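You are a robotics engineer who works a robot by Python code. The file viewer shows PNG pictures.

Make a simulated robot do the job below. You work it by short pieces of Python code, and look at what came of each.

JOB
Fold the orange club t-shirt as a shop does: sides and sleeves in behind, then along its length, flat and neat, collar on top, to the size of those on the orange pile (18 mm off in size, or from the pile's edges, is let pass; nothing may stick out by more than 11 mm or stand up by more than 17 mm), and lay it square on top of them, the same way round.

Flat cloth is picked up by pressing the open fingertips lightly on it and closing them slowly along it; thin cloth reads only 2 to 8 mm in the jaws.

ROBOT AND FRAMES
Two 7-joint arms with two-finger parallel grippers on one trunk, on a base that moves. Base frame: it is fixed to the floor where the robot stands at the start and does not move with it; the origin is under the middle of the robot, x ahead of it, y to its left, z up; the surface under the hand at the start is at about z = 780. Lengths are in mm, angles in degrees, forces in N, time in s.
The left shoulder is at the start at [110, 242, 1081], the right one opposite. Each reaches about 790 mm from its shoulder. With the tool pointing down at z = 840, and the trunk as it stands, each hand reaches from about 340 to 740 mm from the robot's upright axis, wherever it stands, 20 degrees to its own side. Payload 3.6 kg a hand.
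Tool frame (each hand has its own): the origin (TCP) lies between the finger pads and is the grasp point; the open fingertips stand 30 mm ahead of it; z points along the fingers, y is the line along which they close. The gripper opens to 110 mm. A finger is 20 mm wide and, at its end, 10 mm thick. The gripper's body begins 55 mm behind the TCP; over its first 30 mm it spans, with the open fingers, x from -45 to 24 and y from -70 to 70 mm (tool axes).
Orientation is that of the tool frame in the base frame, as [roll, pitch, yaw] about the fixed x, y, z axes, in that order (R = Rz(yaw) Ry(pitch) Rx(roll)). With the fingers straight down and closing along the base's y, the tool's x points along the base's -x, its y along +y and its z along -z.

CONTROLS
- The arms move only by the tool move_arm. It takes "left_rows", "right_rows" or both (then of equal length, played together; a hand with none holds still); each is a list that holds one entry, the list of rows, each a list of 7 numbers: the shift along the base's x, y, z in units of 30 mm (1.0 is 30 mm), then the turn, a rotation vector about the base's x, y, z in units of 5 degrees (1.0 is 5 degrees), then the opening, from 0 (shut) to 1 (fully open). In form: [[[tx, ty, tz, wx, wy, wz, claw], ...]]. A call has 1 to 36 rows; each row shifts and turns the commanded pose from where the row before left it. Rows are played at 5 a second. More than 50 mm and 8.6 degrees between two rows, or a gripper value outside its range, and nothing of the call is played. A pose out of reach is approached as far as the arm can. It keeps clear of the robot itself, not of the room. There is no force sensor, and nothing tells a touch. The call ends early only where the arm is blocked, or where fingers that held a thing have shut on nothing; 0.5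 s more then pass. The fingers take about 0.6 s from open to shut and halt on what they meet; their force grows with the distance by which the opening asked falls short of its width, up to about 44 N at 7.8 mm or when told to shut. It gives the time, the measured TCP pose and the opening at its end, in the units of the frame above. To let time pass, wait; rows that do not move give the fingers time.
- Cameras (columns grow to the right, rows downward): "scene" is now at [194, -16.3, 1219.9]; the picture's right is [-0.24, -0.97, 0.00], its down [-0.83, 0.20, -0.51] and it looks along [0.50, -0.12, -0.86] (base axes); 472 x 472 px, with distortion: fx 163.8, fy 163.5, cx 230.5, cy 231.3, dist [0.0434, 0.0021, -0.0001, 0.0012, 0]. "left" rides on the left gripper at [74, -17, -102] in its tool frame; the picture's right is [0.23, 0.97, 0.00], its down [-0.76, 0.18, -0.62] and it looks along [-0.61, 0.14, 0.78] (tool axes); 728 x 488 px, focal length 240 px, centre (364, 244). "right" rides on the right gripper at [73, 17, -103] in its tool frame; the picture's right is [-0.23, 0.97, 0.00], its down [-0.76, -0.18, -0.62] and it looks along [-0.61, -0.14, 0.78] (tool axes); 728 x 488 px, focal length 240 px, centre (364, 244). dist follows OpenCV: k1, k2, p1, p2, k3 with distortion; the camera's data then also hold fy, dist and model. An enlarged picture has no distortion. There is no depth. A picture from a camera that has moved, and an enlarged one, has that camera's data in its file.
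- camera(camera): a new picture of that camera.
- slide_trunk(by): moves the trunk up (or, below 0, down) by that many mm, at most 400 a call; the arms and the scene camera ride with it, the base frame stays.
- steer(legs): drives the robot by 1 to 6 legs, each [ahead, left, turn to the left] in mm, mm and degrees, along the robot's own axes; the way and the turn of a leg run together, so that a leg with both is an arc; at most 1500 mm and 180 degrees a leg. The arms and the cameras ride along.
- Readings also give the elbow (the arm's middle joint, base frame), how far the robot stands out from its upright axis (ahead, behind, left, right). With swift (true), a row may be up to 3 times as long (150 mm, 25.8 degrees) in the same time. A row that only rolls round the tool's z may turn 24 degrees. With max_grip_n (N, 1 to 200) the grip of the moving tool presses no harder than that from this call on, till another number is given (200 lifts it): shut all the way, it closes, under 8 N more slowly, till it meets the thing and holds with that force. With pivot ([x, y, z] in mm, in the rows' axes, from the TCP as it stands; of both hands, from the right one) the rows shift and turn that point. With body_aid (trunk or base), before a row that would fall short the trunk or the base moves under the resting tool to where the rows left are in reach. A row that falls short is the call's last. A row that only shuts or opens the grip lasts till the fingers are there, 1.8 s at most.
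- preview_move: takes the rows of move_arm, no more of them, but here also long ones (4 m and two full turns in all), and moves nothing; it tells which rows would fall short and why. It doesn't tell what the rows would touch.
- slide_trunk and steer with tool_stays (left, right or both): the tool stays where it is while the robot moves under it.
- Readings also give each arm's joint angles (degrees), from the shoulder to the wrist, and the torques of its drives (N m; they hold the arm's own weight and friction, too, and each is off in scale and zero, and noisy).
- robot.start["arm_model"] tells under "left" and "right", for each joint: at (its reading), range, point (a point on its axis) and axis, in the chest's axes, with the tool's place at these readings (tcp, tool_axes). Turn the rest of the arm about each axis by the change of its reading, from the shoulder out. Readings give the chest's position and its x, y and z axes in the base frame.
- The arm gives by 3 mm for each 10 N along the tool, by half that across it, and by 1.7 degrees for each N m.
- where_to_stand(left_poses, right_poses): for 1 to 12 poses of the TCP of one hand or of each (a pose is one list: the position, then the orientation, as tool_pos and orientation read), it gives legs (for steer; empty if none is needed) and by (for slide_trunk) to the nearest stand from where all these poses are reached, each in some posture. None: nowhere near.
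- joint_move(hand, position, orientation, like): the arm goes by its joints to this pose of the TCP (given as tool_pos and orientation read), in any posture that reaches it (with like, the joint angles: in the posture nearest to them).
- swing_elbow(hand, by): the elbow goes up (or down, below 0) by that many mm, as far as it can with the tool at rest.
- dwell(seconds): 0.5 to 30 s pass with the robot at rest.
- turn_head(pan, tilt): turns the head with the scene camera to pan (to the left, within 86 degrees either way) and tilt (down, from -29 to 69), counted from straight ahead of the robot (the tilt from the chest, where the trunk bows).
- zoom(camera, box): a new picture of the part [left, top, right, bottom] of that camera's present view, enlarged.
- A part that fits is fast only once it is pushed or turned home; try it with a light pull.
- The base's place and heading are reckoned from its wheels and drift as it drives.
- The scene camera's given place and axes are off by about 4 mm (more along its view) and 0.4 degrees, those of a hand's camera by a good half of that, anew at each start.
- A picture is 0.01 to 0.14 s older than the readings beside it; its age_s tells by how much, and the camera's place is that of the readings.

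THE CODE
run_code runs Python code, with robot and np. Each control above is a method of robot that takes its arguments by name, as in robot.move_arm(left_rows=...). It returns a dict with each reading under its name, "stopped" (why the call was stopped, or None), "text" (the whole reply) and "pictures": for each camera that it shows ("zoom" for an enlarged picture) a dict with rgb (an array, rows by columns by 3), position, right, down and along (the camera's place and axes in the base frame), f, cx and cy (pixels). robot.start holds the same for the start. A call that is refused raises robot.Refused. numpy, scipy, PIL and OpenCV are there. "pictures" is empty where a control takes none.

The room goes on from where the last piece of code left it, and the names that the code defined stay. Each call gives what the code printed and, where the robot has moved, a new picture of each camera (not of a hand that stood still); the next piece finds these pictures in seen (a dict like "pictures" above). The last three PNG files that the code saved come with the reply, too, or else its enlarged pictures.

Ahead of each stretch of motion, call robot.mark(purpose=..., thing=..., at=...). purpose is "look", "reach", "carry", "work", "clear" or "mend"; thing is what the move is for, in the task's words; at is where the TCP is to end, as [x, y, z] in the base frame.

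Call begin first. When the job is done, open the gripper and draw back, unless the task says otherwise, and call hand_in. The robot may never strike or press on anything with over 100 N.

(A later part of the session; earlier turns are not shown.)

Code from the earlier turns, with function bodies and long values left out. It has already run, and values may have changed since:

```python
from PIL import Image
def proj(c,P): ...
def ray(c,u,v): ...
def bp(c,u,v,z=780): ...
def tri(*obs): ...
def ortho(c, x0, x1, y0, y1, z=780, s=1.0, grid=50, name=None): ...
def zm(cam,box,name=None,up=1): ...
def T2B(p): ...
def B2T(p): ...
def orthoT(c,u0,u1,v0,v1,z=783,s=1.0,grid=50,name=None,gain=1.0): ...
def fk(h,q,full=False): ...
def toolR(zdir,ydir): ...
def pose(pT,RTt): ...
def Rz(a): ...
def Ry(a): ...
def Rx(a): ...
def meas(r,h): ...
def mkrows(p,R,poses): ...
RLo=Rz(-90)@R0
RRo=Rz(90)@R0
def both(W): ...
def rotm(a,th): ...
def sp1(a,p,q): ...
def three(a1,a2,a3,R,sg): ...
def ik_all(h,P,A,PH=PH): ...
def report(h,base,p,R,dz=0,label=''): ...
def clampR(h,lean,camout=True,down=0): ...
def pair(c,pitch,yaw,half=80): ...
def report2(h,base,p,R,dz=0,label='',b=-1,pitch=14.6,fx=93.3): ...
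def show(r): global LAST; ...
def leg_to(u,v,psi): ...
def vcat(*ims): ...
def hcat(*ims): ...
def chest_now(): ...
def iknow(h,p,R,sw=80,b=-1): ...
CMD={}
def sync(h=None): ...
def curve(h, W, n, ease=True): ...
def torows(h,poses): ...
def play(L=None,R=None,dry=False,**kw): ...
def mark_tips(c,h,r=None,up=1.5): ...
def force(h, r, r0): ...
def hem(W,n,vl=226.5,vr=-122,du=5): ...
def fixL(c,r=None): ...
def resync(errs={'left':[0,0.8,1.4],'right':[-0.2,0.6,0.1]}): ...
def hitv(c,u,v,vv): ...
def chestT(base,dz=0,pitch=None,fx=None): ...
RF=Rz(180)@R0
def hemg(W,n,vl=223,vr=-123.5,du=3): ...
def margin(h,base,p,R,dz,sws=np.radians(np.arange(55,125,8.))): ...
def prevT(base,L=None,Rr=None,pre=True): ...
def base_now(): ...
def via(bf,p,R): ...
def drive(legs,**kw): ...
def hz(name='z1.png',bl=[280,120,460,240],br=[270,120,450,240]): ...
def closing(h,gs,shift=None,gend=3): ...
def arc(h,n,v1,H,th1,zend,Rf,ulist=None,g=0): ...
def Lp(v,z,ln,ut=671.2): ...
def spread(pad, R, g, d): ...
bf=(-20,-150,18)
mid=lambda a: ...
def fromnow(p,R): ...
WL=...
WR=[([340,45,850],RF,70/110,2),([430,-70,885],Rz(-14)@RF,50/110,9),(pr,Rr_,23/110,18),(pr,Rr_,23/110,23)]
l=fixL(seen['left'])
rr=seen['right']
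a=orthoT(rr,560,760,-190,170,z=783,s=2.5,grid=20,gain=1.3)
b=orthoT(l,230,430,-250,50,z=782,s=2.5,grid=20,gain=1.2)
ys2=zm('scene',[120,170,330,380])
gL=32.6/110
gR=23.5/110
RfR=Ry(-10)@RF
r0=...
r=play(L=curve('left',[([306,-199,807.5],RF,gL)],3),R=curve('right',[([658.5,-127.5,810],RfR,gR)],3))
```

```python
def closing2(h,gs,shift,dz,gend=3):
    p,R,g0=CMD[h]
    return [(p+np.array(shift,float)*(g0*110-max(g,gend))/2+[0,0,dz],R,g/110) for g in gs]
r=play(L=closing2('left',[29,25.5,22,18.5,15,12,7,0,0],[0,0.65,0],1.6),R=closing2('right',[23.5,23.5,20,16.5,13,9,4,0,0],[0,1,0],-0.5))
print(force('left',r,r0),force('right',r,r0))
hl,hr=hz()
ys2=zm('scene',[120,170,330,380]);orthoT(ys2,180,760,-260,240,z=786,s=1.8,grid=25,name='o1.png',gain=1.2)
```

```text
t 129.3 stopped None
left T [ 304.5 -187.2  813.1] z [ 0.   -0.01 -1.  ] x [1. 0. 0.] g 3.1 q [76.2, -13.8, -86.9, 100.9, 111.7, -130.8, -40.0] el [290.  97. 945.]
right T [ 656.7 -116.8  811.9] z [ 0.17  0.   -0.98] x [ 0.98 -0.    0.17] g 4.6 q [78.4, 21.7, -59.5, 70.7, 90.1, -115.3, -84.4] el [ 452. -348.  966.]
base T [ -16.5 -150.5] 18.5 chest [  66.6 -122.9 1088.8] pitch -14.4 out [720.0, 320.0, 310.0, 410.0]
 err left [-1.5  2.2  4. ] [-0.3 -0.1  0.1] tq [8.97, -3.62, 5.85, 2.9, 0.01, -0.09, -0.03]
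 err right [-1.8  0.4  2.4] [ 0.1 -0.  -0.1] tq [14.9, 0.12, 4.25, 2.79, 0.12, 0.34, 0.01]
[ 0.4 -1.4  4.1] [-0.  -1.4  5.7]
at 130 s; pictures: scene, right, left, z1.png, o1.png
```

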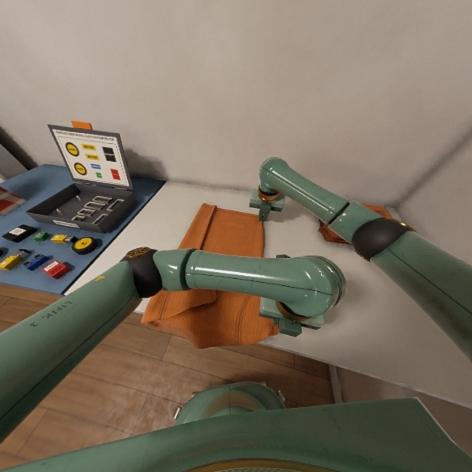

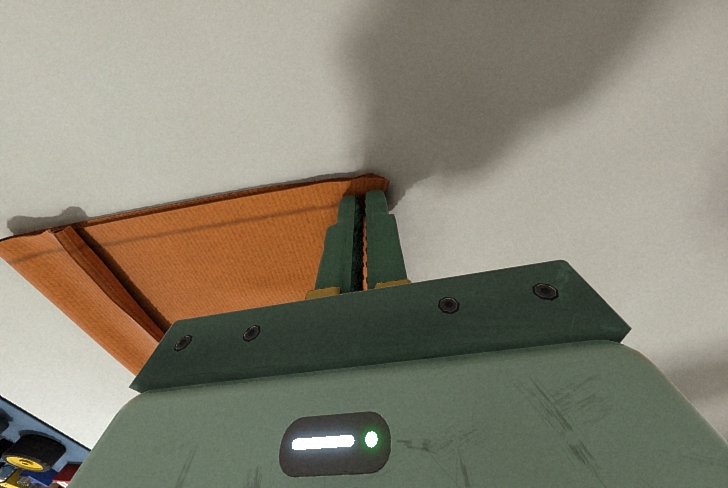

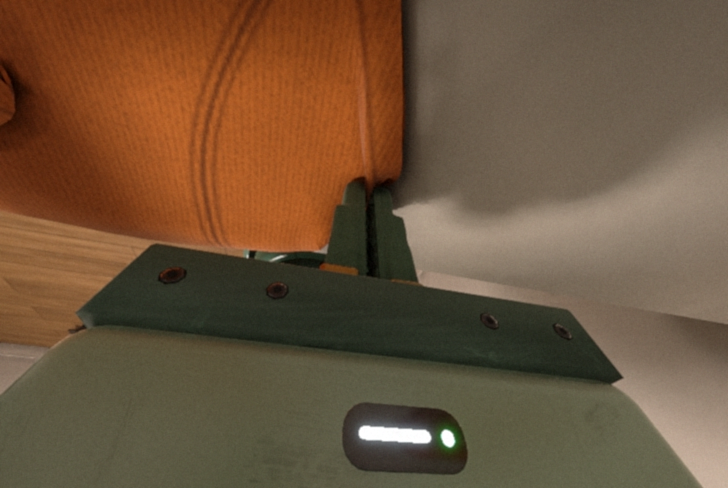

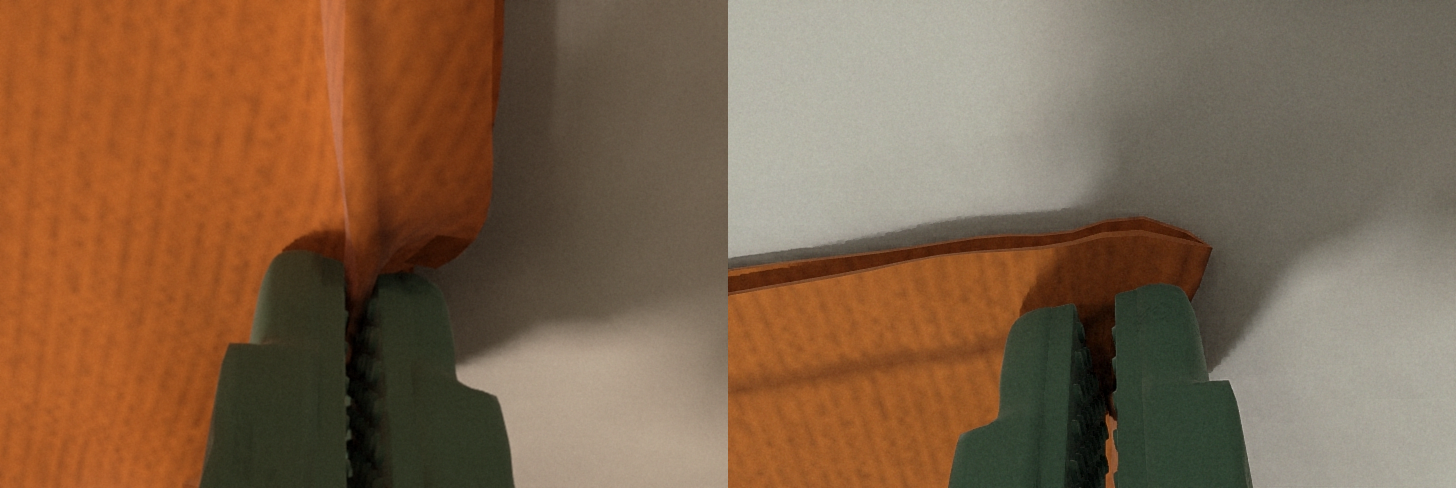

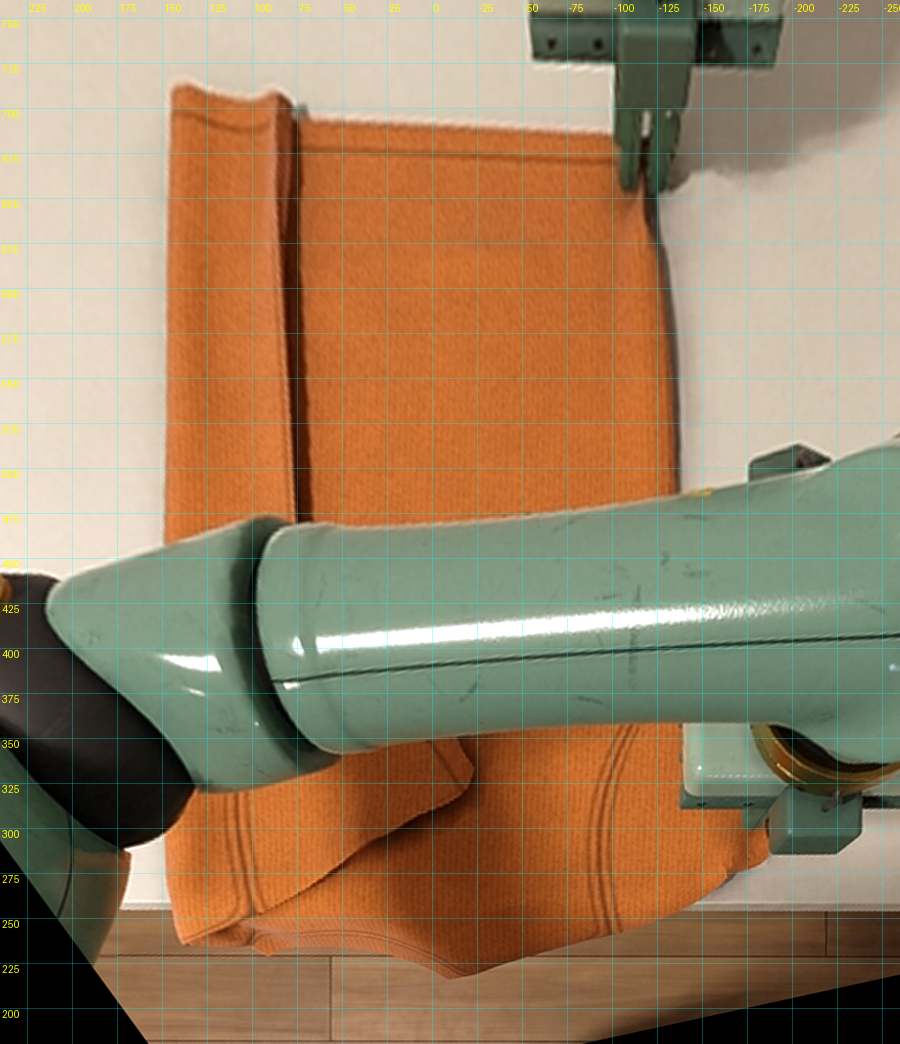

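```python
def Rp(v,z,ln,ut=663.7):
    R=Ry(-ln)@RF;return [ut-30*R[0,2],v-0.8,z],R
def Ln(v,z,u=306): return [u,v-2.4,z-1.8],RF
robot.mark(purpose='work',thing='right side and sleeve of the orange t-shirt',at=list(T2B([305,52,822])))
WL=[(*Ln(-184,838),0,3),(*Ln(-160,863),0,6),(*Ln(-105,871),0,9),(*Ln(-48,866),0,12),(*Ln(3,853),0,16),(*Ln(38,840),0,20)]
WR=[(*Rp(-116,824,10),0,3),(*Rp(-115,828,10),0,6),(*Rp(-112,833,10),0,9),(*Rp(-101,840,11),0,12),(*Rp(-62,844,13),0,16),(*Rp(-20,829,15),0,20)]
r=play(L=curve('left',WL,25),R=curve('right',WR,25))
if r:
    ys2=zm('scene',[120,170,330,380],'z2.png',2);orthoT(ys2,180,760,-200,240,z=786,s=1.8,grid=25,name='o1.png',gain=1.2)
```

```text
t 134.9 stopped None
left T [305.4  39.1 839.9] z [ 0. -0. -1.] x [1. 0. 0.] g 3.1 q [77.4, 27.2, -74.9, 129.8, 122.6, -135.1, -51.1] el [221. 307. 957.]
right T [655.1 -19.6 829.6] z [ 0.26 -0.   -0.97] x [0.97 0.   0.26] g 4.6 q [84.3, 6.4, -62.8, 57.0, 82.3, -111.1, -83.2] el [ 447. -261.  987.]
base T [ -16.5 -150.5] 18.5 chest [  67.9 -122.5 1087.5] pitch -14.5 out [740.0, 320.0, 420.0, 330.0]
 err left [-0.6  3.5  1.7] [-0.1 -0.1 -0. ] tq [10.7, -0.43, 6.35, 2.34, -0.11, -0.06, -0.01]
 err right [-0.9  1.2  0.6] [-0.1  0.1 -0. ] tq [18.66, -0.44, 4.93, 3.55, -0.25, 0.01, 0.04]
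at 135 s; pictures: scene, right, left, z2.png, o1.png
```

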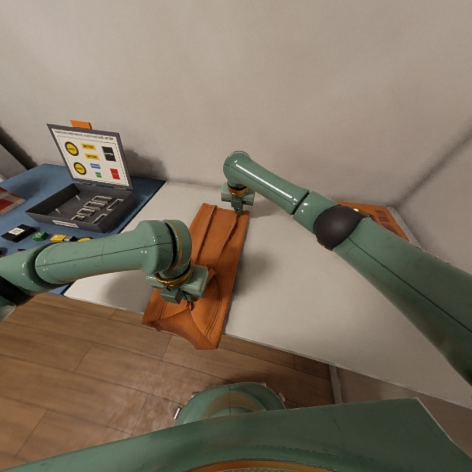

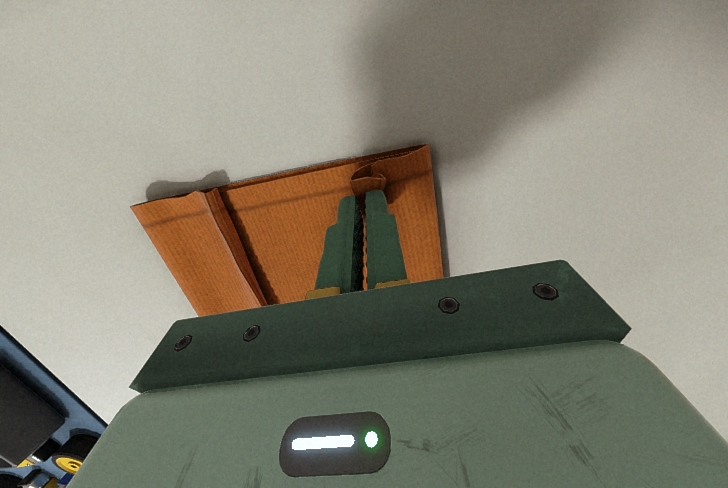

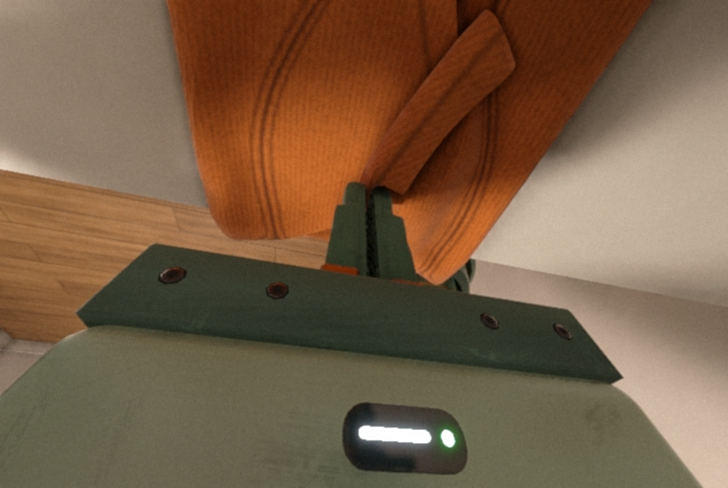

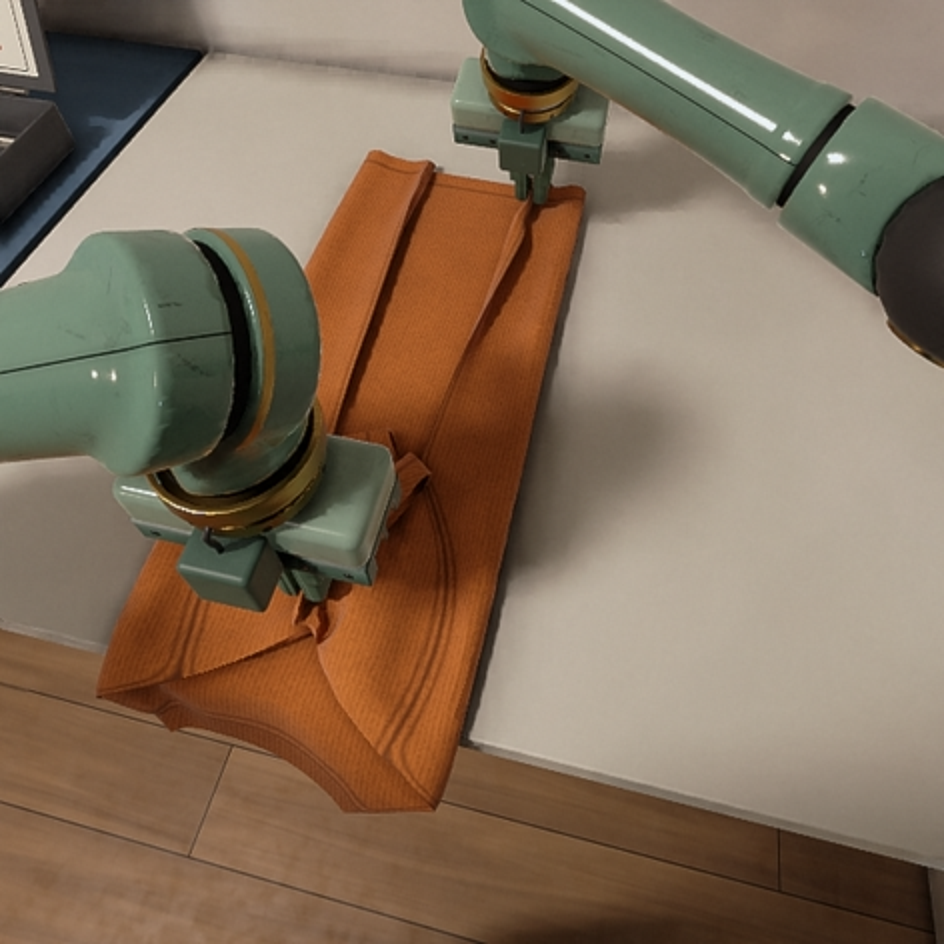

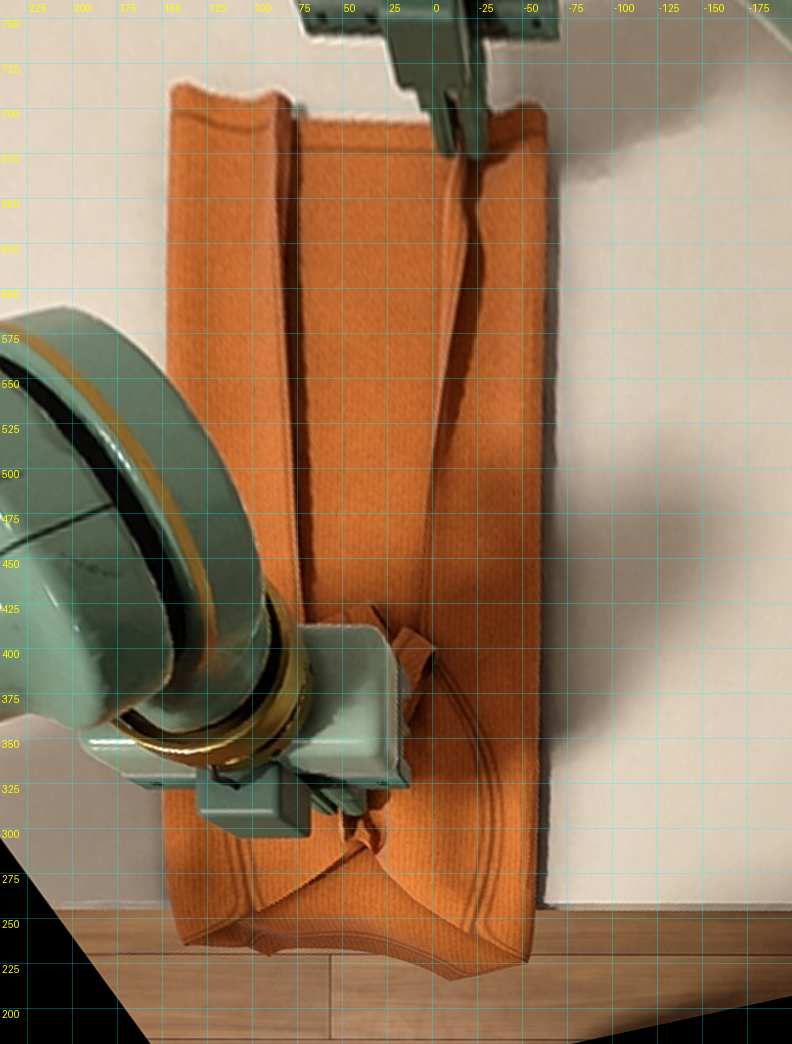

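```python
WL=[(*Ln(52,832),0,2),(*Ln(57,824),0,4),(*Ln(67,825),22/110,7),(*Ln(78,827),44/110,9),(*Ln(72,862),44/110,13)]
WR=[(*Rp(-8,826,16),0,2),(*Rp(-3,821,16),0,4),(*Rp(7,822,16),22/110,7),(*Rp(14,825,16),36/110,9),(*Rp(16,862,16),36/110,13)]
r=play(L=curve('left',WL,13,ease=False),R=curve('right',WR,13,ease=False))
if r:
    ys2=zm('scene',[120,170,330,380],'z2.png',2);orthoT(ys2,180,760,-200,240,z=786,s=1.8,grid=25,name='o1.png',gain=1.2)
    hl=zm('left',[170,0,590,280]);orthoT(hl,230,420,-80,170,z=790,s=3.5,grid=20,name='o2.png',gain=1.2)
```

```text
t 138.2 stopped None
left T [305.2  72.6 862.3] z [-0.   -0.01 -1.  ] x [ 1.  0. -0.] g 43.7 q [80.1, 33.5, -71.6, 131.7, 127.6, -134.7, -55.0] el [204. 334. 978.]
right T [654.5  16.9 862.3] z [ 0.27  0.   -0.96] x [ 0.96 -0.    0.27] g 36.0 q [89.0, -0.9, -61.7, 48.0, 81.6, -111.5, -84.1] el [ 440. -222. 1013.]
base T [ -16.5 -150.5] 18.5 chest [  67.5 -122.7 1088.1] pitch -14.5 out [750.0, 320.0, 460.0, 300.0]
 err left [-0.8  3.   2.1] [-0.3  0.1  0.1] tq [11.1, -0.26, 6.37, 1.72, 0.04, -0.02, -0.03]
 err right [-0.9  1.7  0.3] [ 0.1  0.2 -0.1] tq [19.23, -1.11, 4.39, 3.1, -0.22, -0.05, 0.04]
at 138 s; pictures: scene, right, left, z2.png, o1.png, o2.png
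```

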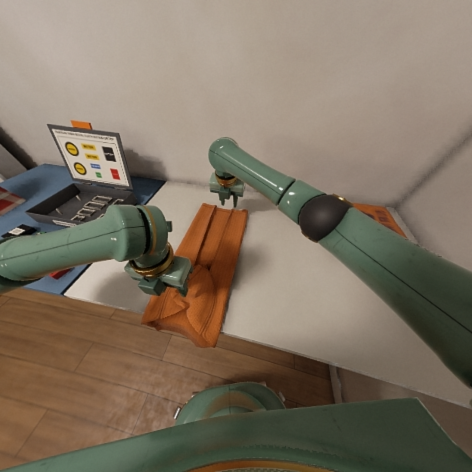

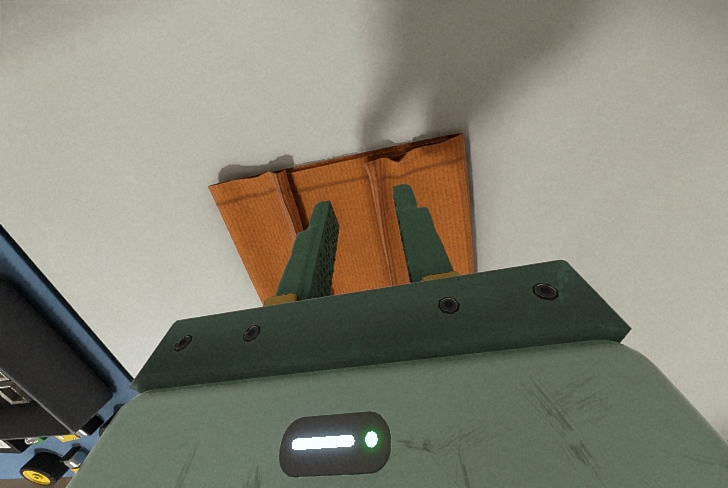

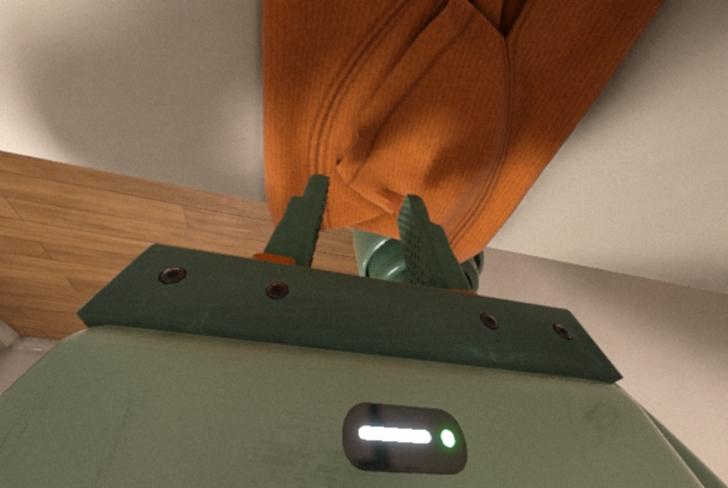

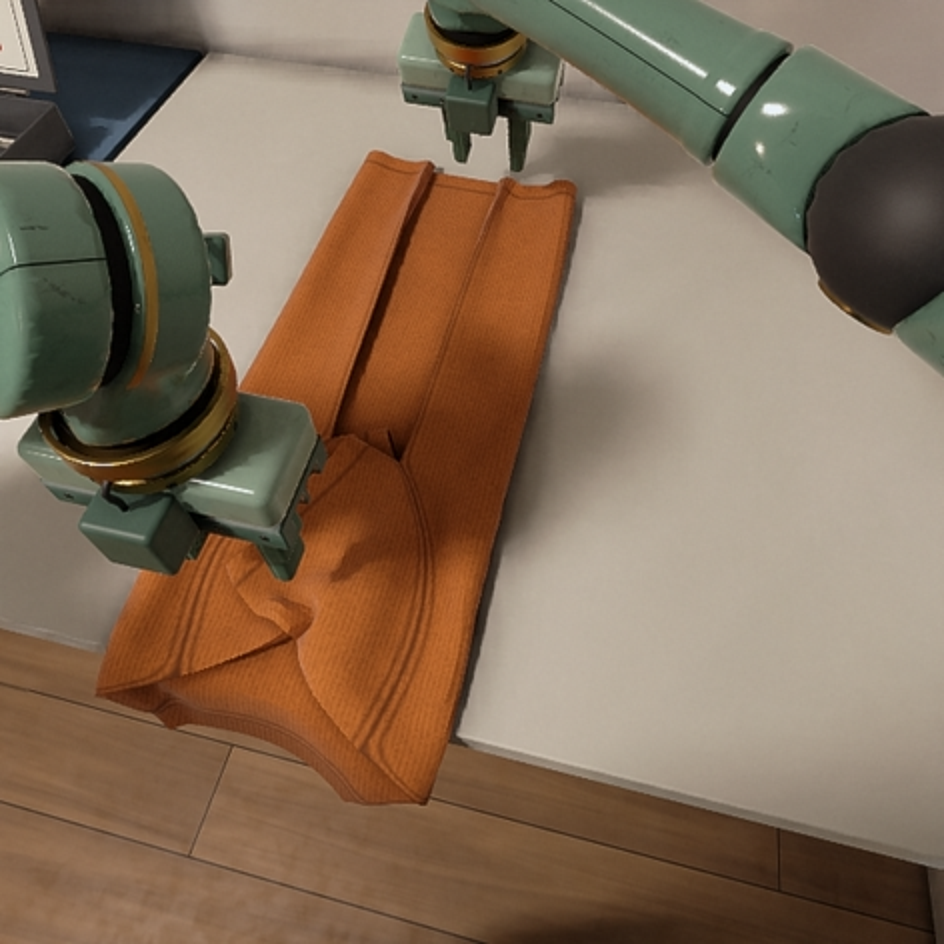

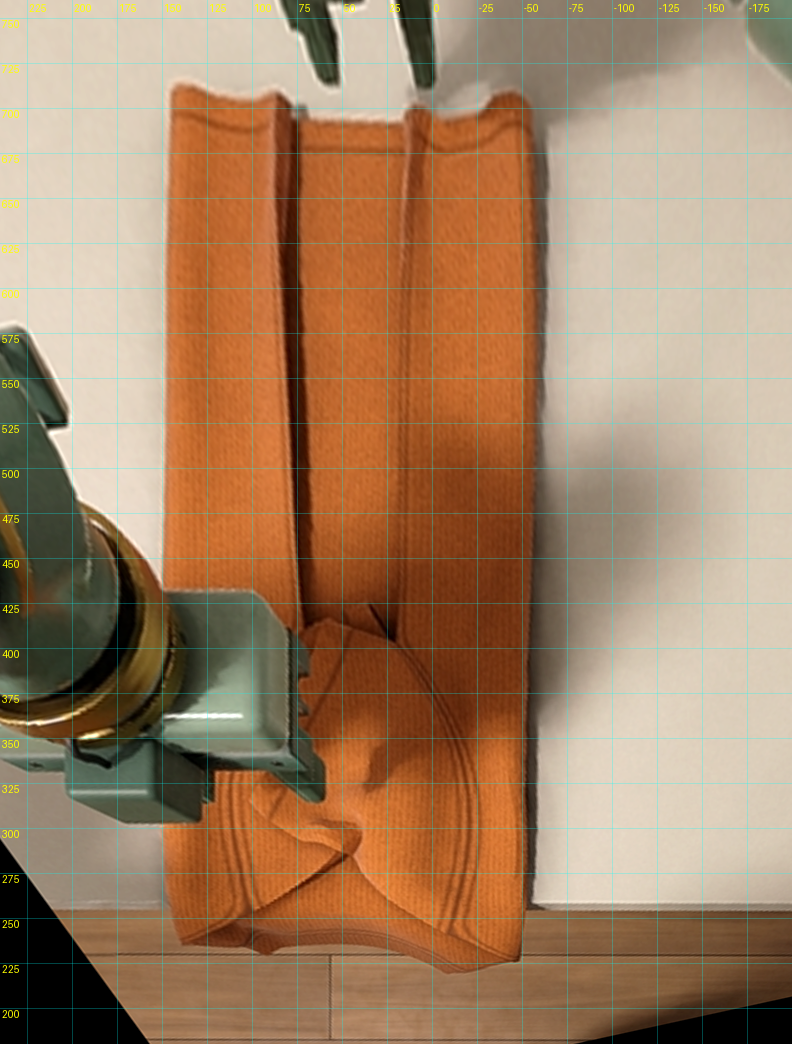

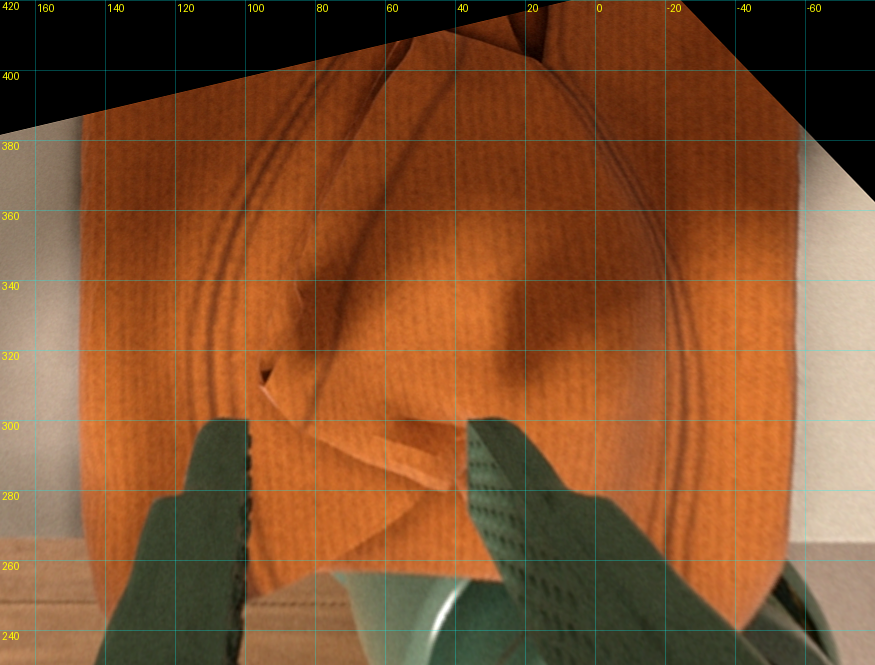

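```python
bf=(0,47,0);g28=28/110
pl,Rl=via(bf,[678,123,872],RLo);pr,Rr_=via(bf,[672,-31,872],RRo);print(pl,pr)
robot.mark(purpose='reach',thing='hem of the folded strip',at=list(T2B([678,123,814])))
WL=[([380,130,890],Rz(35)@RF,g28,6),(pl,Rl,g28,16)]
WR=[([655,-8,880],Rz(-25)@Ry(-10)@RF,g28,6),(pr,Rr_,g28,16)]
r=play(L=curve('left',WL,18),R=curve('right',WR,18))
if r:
    r=drive([leg_to(*bf)])
    ys2=zm('scene',[140,170,340,370],'z2.png',2);orthoT(ys2,180,760,-200,240,z=786,s=1.8,grid=25,name='o1.png',gain=1.2)
```

```text
[602.37416505 136.73438228 872.        ] [645.5491402  -11.21128856 872.        ]
t 142.5 stopped None
left T [602.1 139.6 873.7] z [-0. -0. -1.] x [-0.32  0.95 -0.  ] g 27.6 q [98.2, -0.9, -73.2, 32.1, 110.4, -114.5, -20.4] el [ 314.  179. 1056.]
right T [644.8 -10.2 871.7] z [ 0.  0. -1.] x [ 0.32 -0.95 -0.  ] g 29.0 q [91.5, -2.3, -53.3, 37.2, 95.4, -124.3, -15.1] el [ 442. -215. 1029.]
base T [ -16.5 -150.4] 18.5 chest [  68.1 -122.9 1087.4] pitch -14.6 out [740.0, 320.0, 300.0, 300.0]
 err left [-0.3  2.9  1.7] [-0.2  0.2  0.1] tq [18.5, -0.13, 3.82, 2.48, -0.12, -0.01, 0.02]
 err right [-0.8  1.  -0.3] [ 0.2 -0.  -0.1] tq [19.63, -0.88, 3.16, 3.97, 0.04, -0.03, 0.02]
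t 144.4 stopped None
left T [679.4 128.  873.6] z [-0. -0. -1.] x [ 0.  1. -0.] g 27.6 q [98.1, -0.9, -73.2, 32.0, 110.3, -114.4, -20.4] el [ 420.  256. 1056.]
right T [671.3 -27.9 871.9] z [ 0.  0. -1.] x [-0. -1. -0.] g 29.0 q [91.4, -2.2, -53.2, 37.4, 95.5, -124.4, -14.9] el [ 414. -158. 1029.]
base T [-5.3 50.9] -0.3 chest [  89.7   50.  1087.3] pitch -14.6 out [740.0, 300.0, 300.0, 300.0]
at 144 s; pictures: scene, right, left, z2.png, o1.png
```

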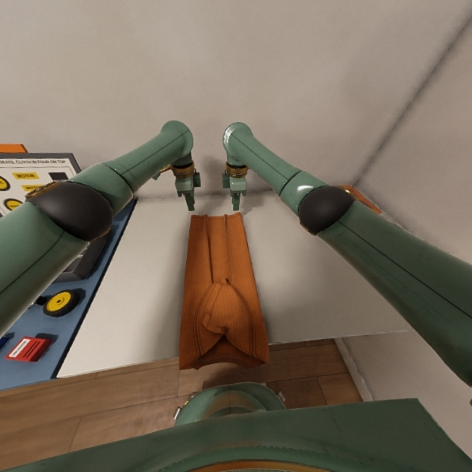

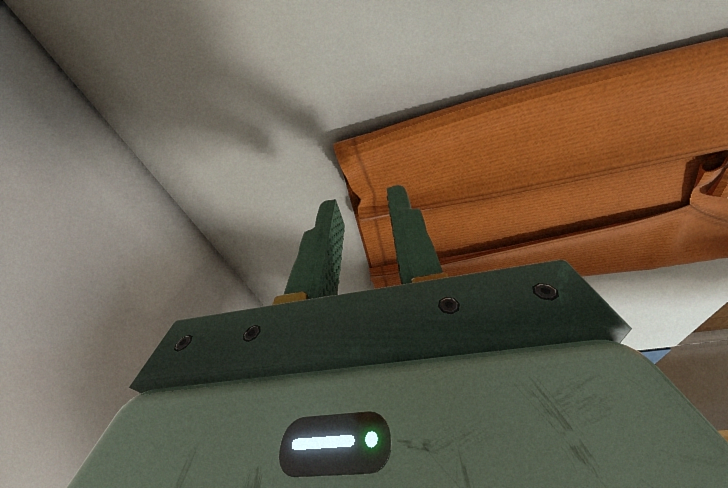

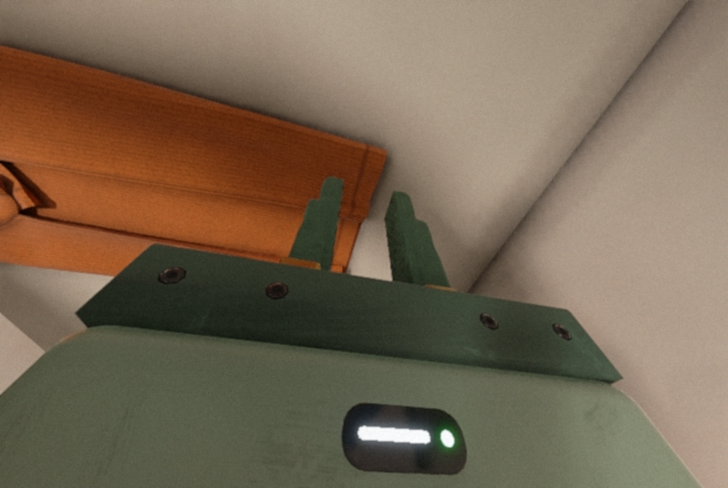

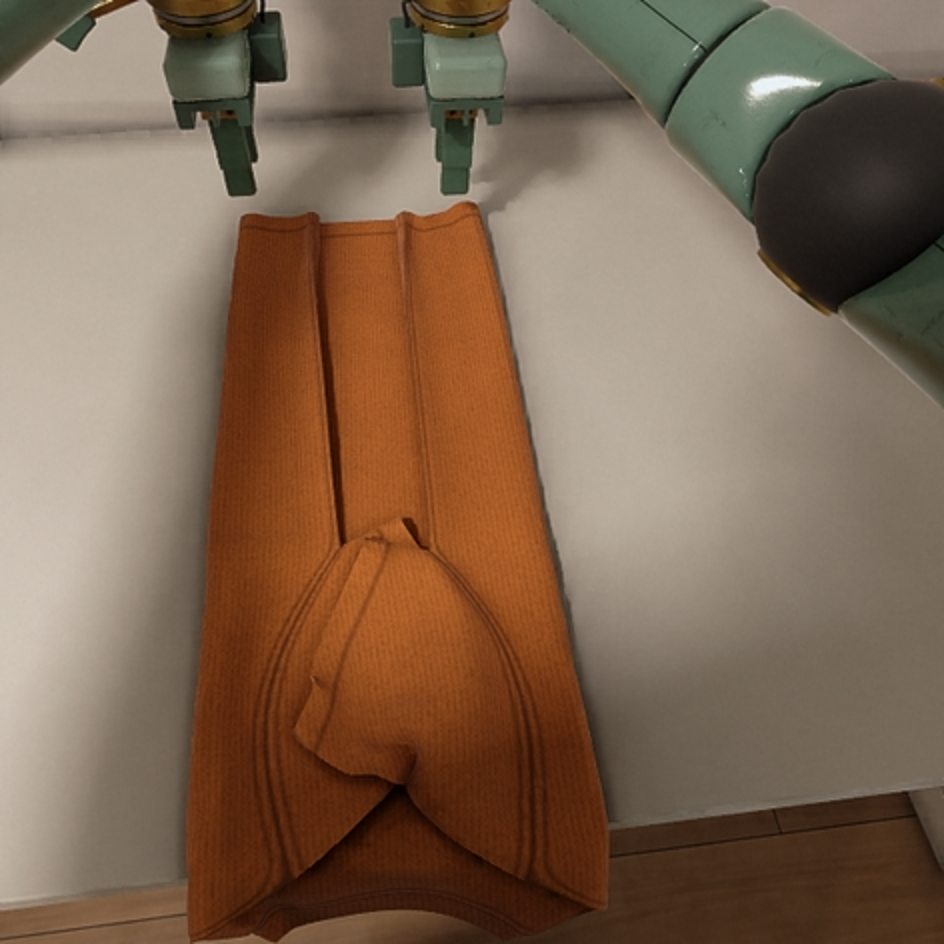

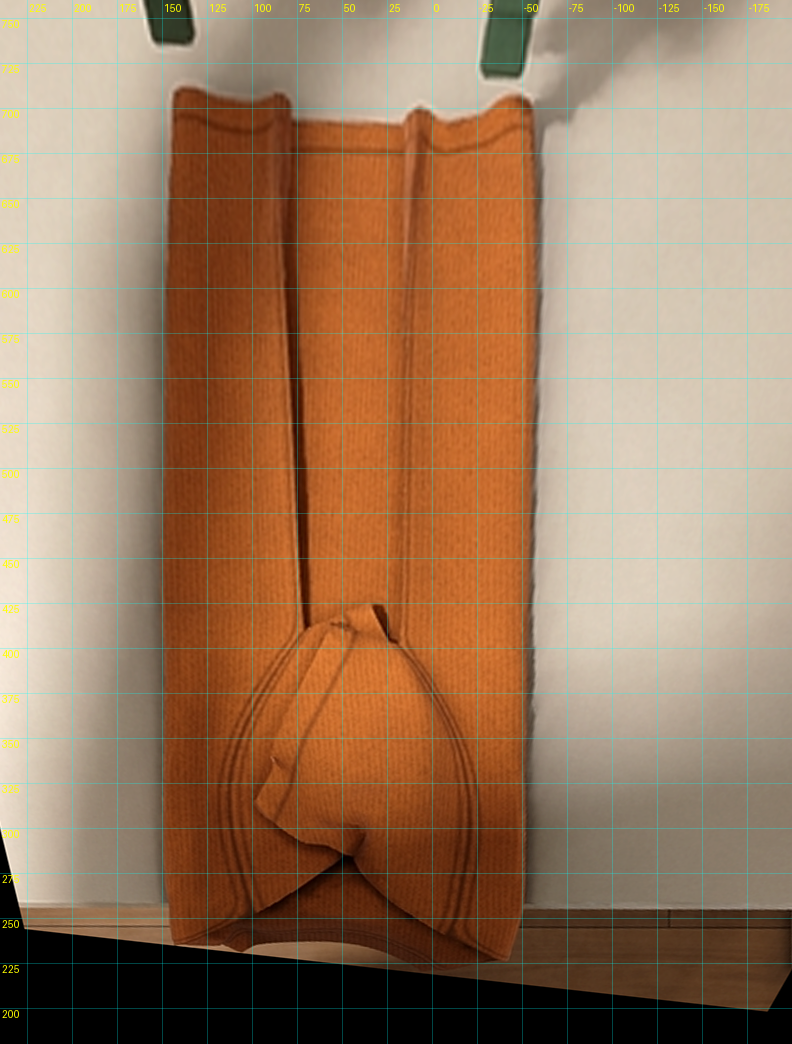

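```python
hl=fixL(zm('left',[290,130,440,230]));hr=zm('right',[290,120,440,220])
hcat(Image.fromarray(hl['rgb']),Image.fromarray(hr['rgb'])).save('z1.png')
a=orthoT(hl,640,720,60,170,z=786,s=5,grid=10,gain=1.3);b=orthoT(hr,640,720,-80,30,z=786,s=5,grid=10,gain=1.3)
hcat(a,b).save('o1.png')
a=zm('left',[0,140,150,240]);b=zm('right',[578,130,728,230])
hcat(Image.fromarray(a['rgb']),Image.fromarray(b['rgb'])).save('z2.png')
```

```text
at 144 s; pictures: z1.png, o1.png, z2.png
```

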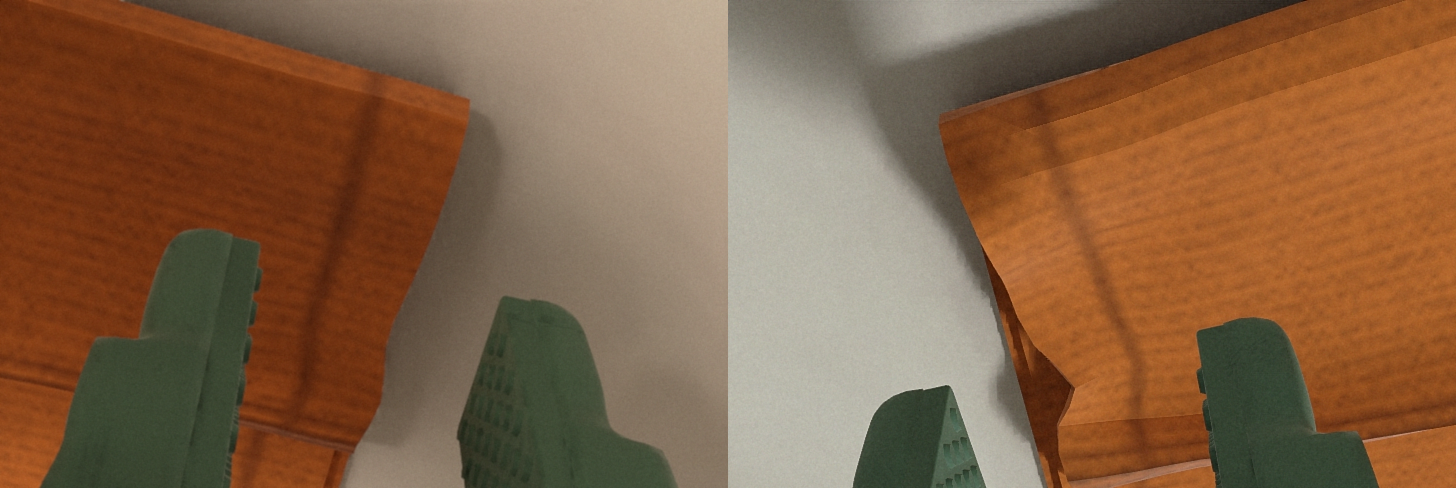

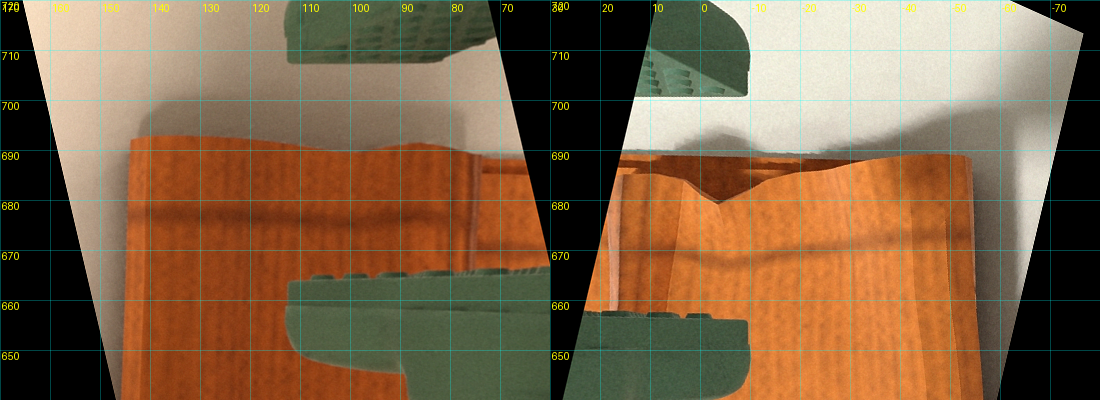

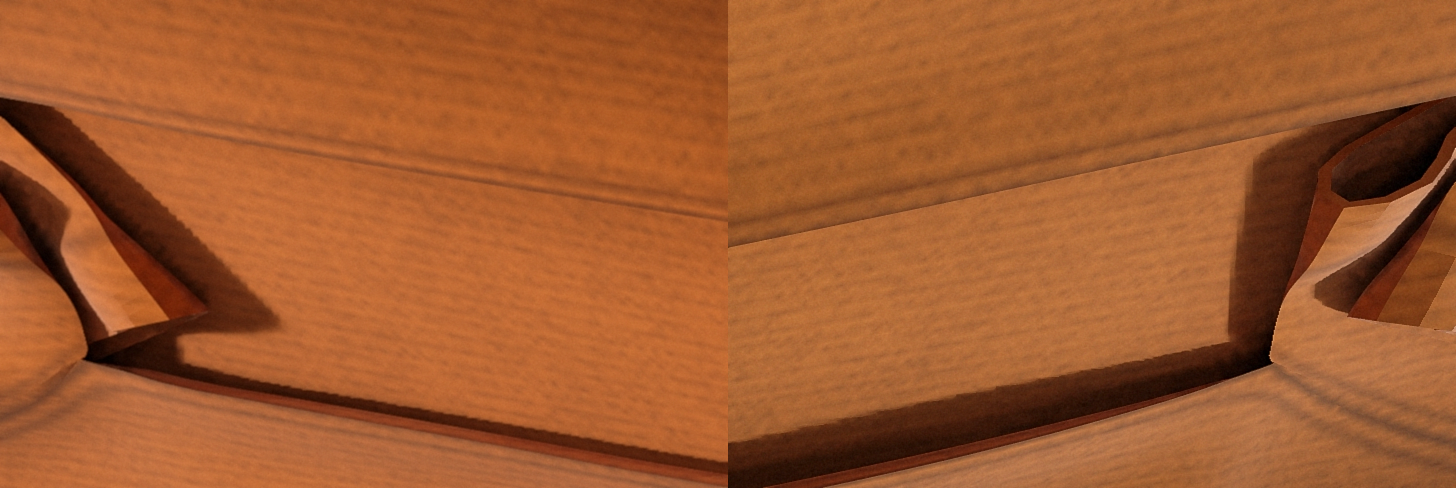

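```python
gL=27.6/110;gR=29/110;CMD['left'][2]=gL;CMD['right'][2]=gR
r0=play(L=curve('left',[([673.5,115,840],RLo,gL),([673.5,115,820],RLo,gL)],7),R=curve('right',[([671.7,-29,840],RRo,gR),([671.7,-29,822],RRo,gR)],7))
r=play(L=curve('left',[([673.5,115,809.5],RLo,gL)],3),R=curve('right',[([671.7,-29,811.5],RRo,gR)],3))
print(force('left',r,r0),force('right',r,r0))
hl,hr=hz()
```

```text
t 146.2 stopped None
left T [673.  118.6 822.1] z [-0. -0. -1.] x [ 0.  1. -0.] g 27.6 q [93.2, -2.1, -74.2, 31.4, 104.9, -107.6, -23.3] el [ 415.  250. 1030.]
right T [671.3 -28.  821.7] z [ 0.  0. -1.] x [-0. -1. -0.] g 29.0 q [87.7, -3.3, -54.6, 33.8, 89.1, -115.4, -21.7] el [ 409. -153. 1009.]
base T [-5.4 50.5] -0.3 chest [  89.5   49.4 1087.3] pitch -14.6 out [730.0, 300.0, 300.0, 300.0]
 err left [-0.5  3.6  2.1] [-0.2  0.2 -0. ] tq [18.36, -1.56, 3.81, 2.18, -0.04, -0.01, -0.02]
 err right [-0.4  1.  -0.3] [ 0.2 -0.1 -0.2] tq [19.56, -0.62, 3.15, 4.24, 0.03, -0.04, 0.04]
t 147.3 stopped None
left T [672.4 117.8 812.3] z [-0. -0. -1.] x [ 0.  1. -0.] g 27.6 q [92.5, -2.9, -74.2, 29.5, 103.7, -105.9, -25.0] el [ 414.  245. 1026.]
right T [670.9 -28.2 813.9] z [ 0.  0. -1.] x [-0. -1. -0.] g 29.0 q [87.3, -3.7, -54.9, 32.5, 88.0, -113.6, -23.1] el [ 407. -150. 1007.]
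base T [-5.4 50.5] -0.3 chest [  88.4   49.4 1087.3] pitch -14.5 out [730.0, 300.0, 300.0, 300.0]
 err left [-1.1  2.8  2.8] [-0.2  0.2 -0.1] tq [17.07, -0.48, 3.25, 2.4, -0.08, -0.14, 0.01]
 err right [-0.8  0.8  2.4] [ 0.2 -0.1 -0.2] tq [16.49, -0.48, 2.34, 2.8, -0.12, -0.07, 0.03]
[ 0.5 -0.6  1.8] [-0.6  0.3  6. ]
at 147 s; pictures: scene, right, left, z1.png
```

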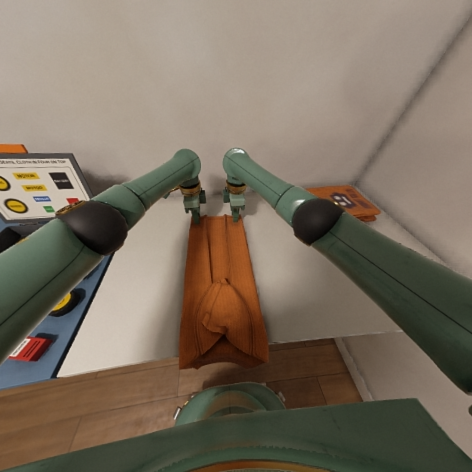

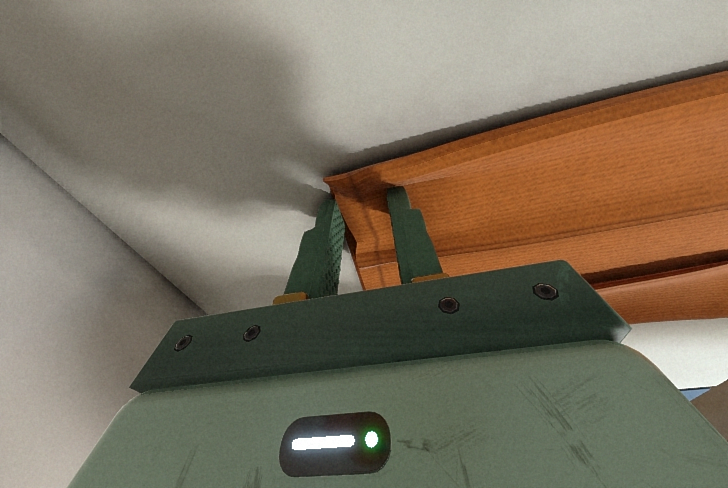

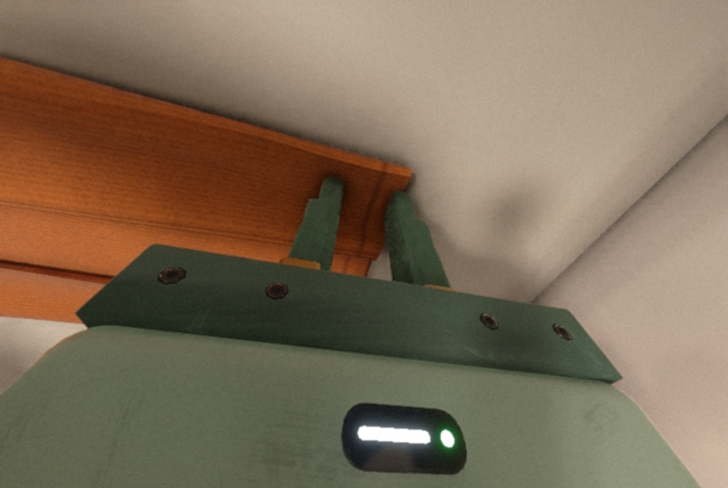

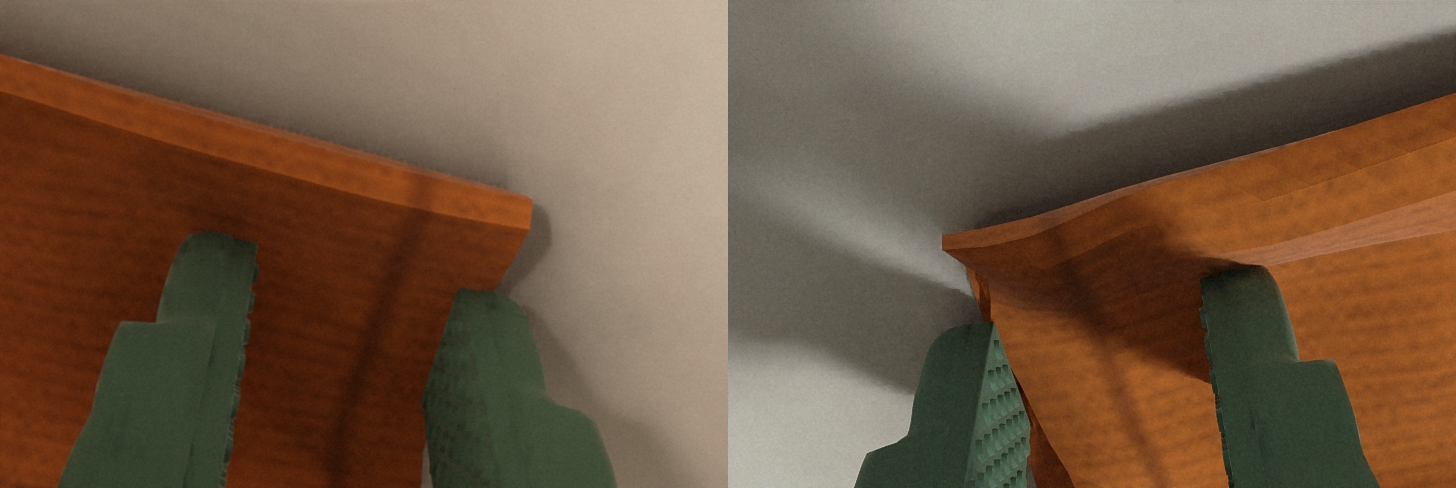

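```python
gs=[27.6,24,20.5,17,13.5,9,4,0,0]
r=play(L=closing2('left',gs,[-1,0,0],-1.4,gend=6),R=closing2('right',[29,25.5,22,18,14,9,4,0,0],[-1,0,0],0,gend=6))
print(force('left',r,r0),force('right',r,r0))
hl,hr=hz()
ys2=zm('scene',[175,185,265,275],'z2.png',2)
```

```text
t 149.5 stopped None
left T [662.1 118.  811.8] z [ 0.    0.01 -1.  ] x [0.   1.   0.01] g 1.7 q [91.1, 1.3, -74.8, 39.6, 104.2, -107.9, -18.6] el [ 415.  268. 1018.]
right T [659.2 -28.6 813.5] z [ 0.01  0.   -1.  ] x [-0. -1. -0.] g 3.4 q [84.4, -0.3, -54.7, 42.1, 90.2, -118.1, -16.6] el [ 405. -169.  991.]
base T [-5.4 50.5] -0.3 chest [  88.4   49.3 1087.2] pitch -14.5 out [720.0, 300.0, 300.0, 310.0]
 err left [-0.6  3.   3.7] [ 0.3 -0.2 -0.1] tq [15.73, -1.67, 3.85, 2.15, 0.05, 0.0, -0.01]
 err right [-1.   0.4  2. ] [ 0.2 -0.3 -0.2] tq [16.06, -0.68, 2.85, 3.08, 0.16, -0.05, -0.02]
[0.5 0.3 3.9] [ 0.8 -0.2  5.8]
at 150 s; pictures: scene, right, left, z1.png, z2.png
```

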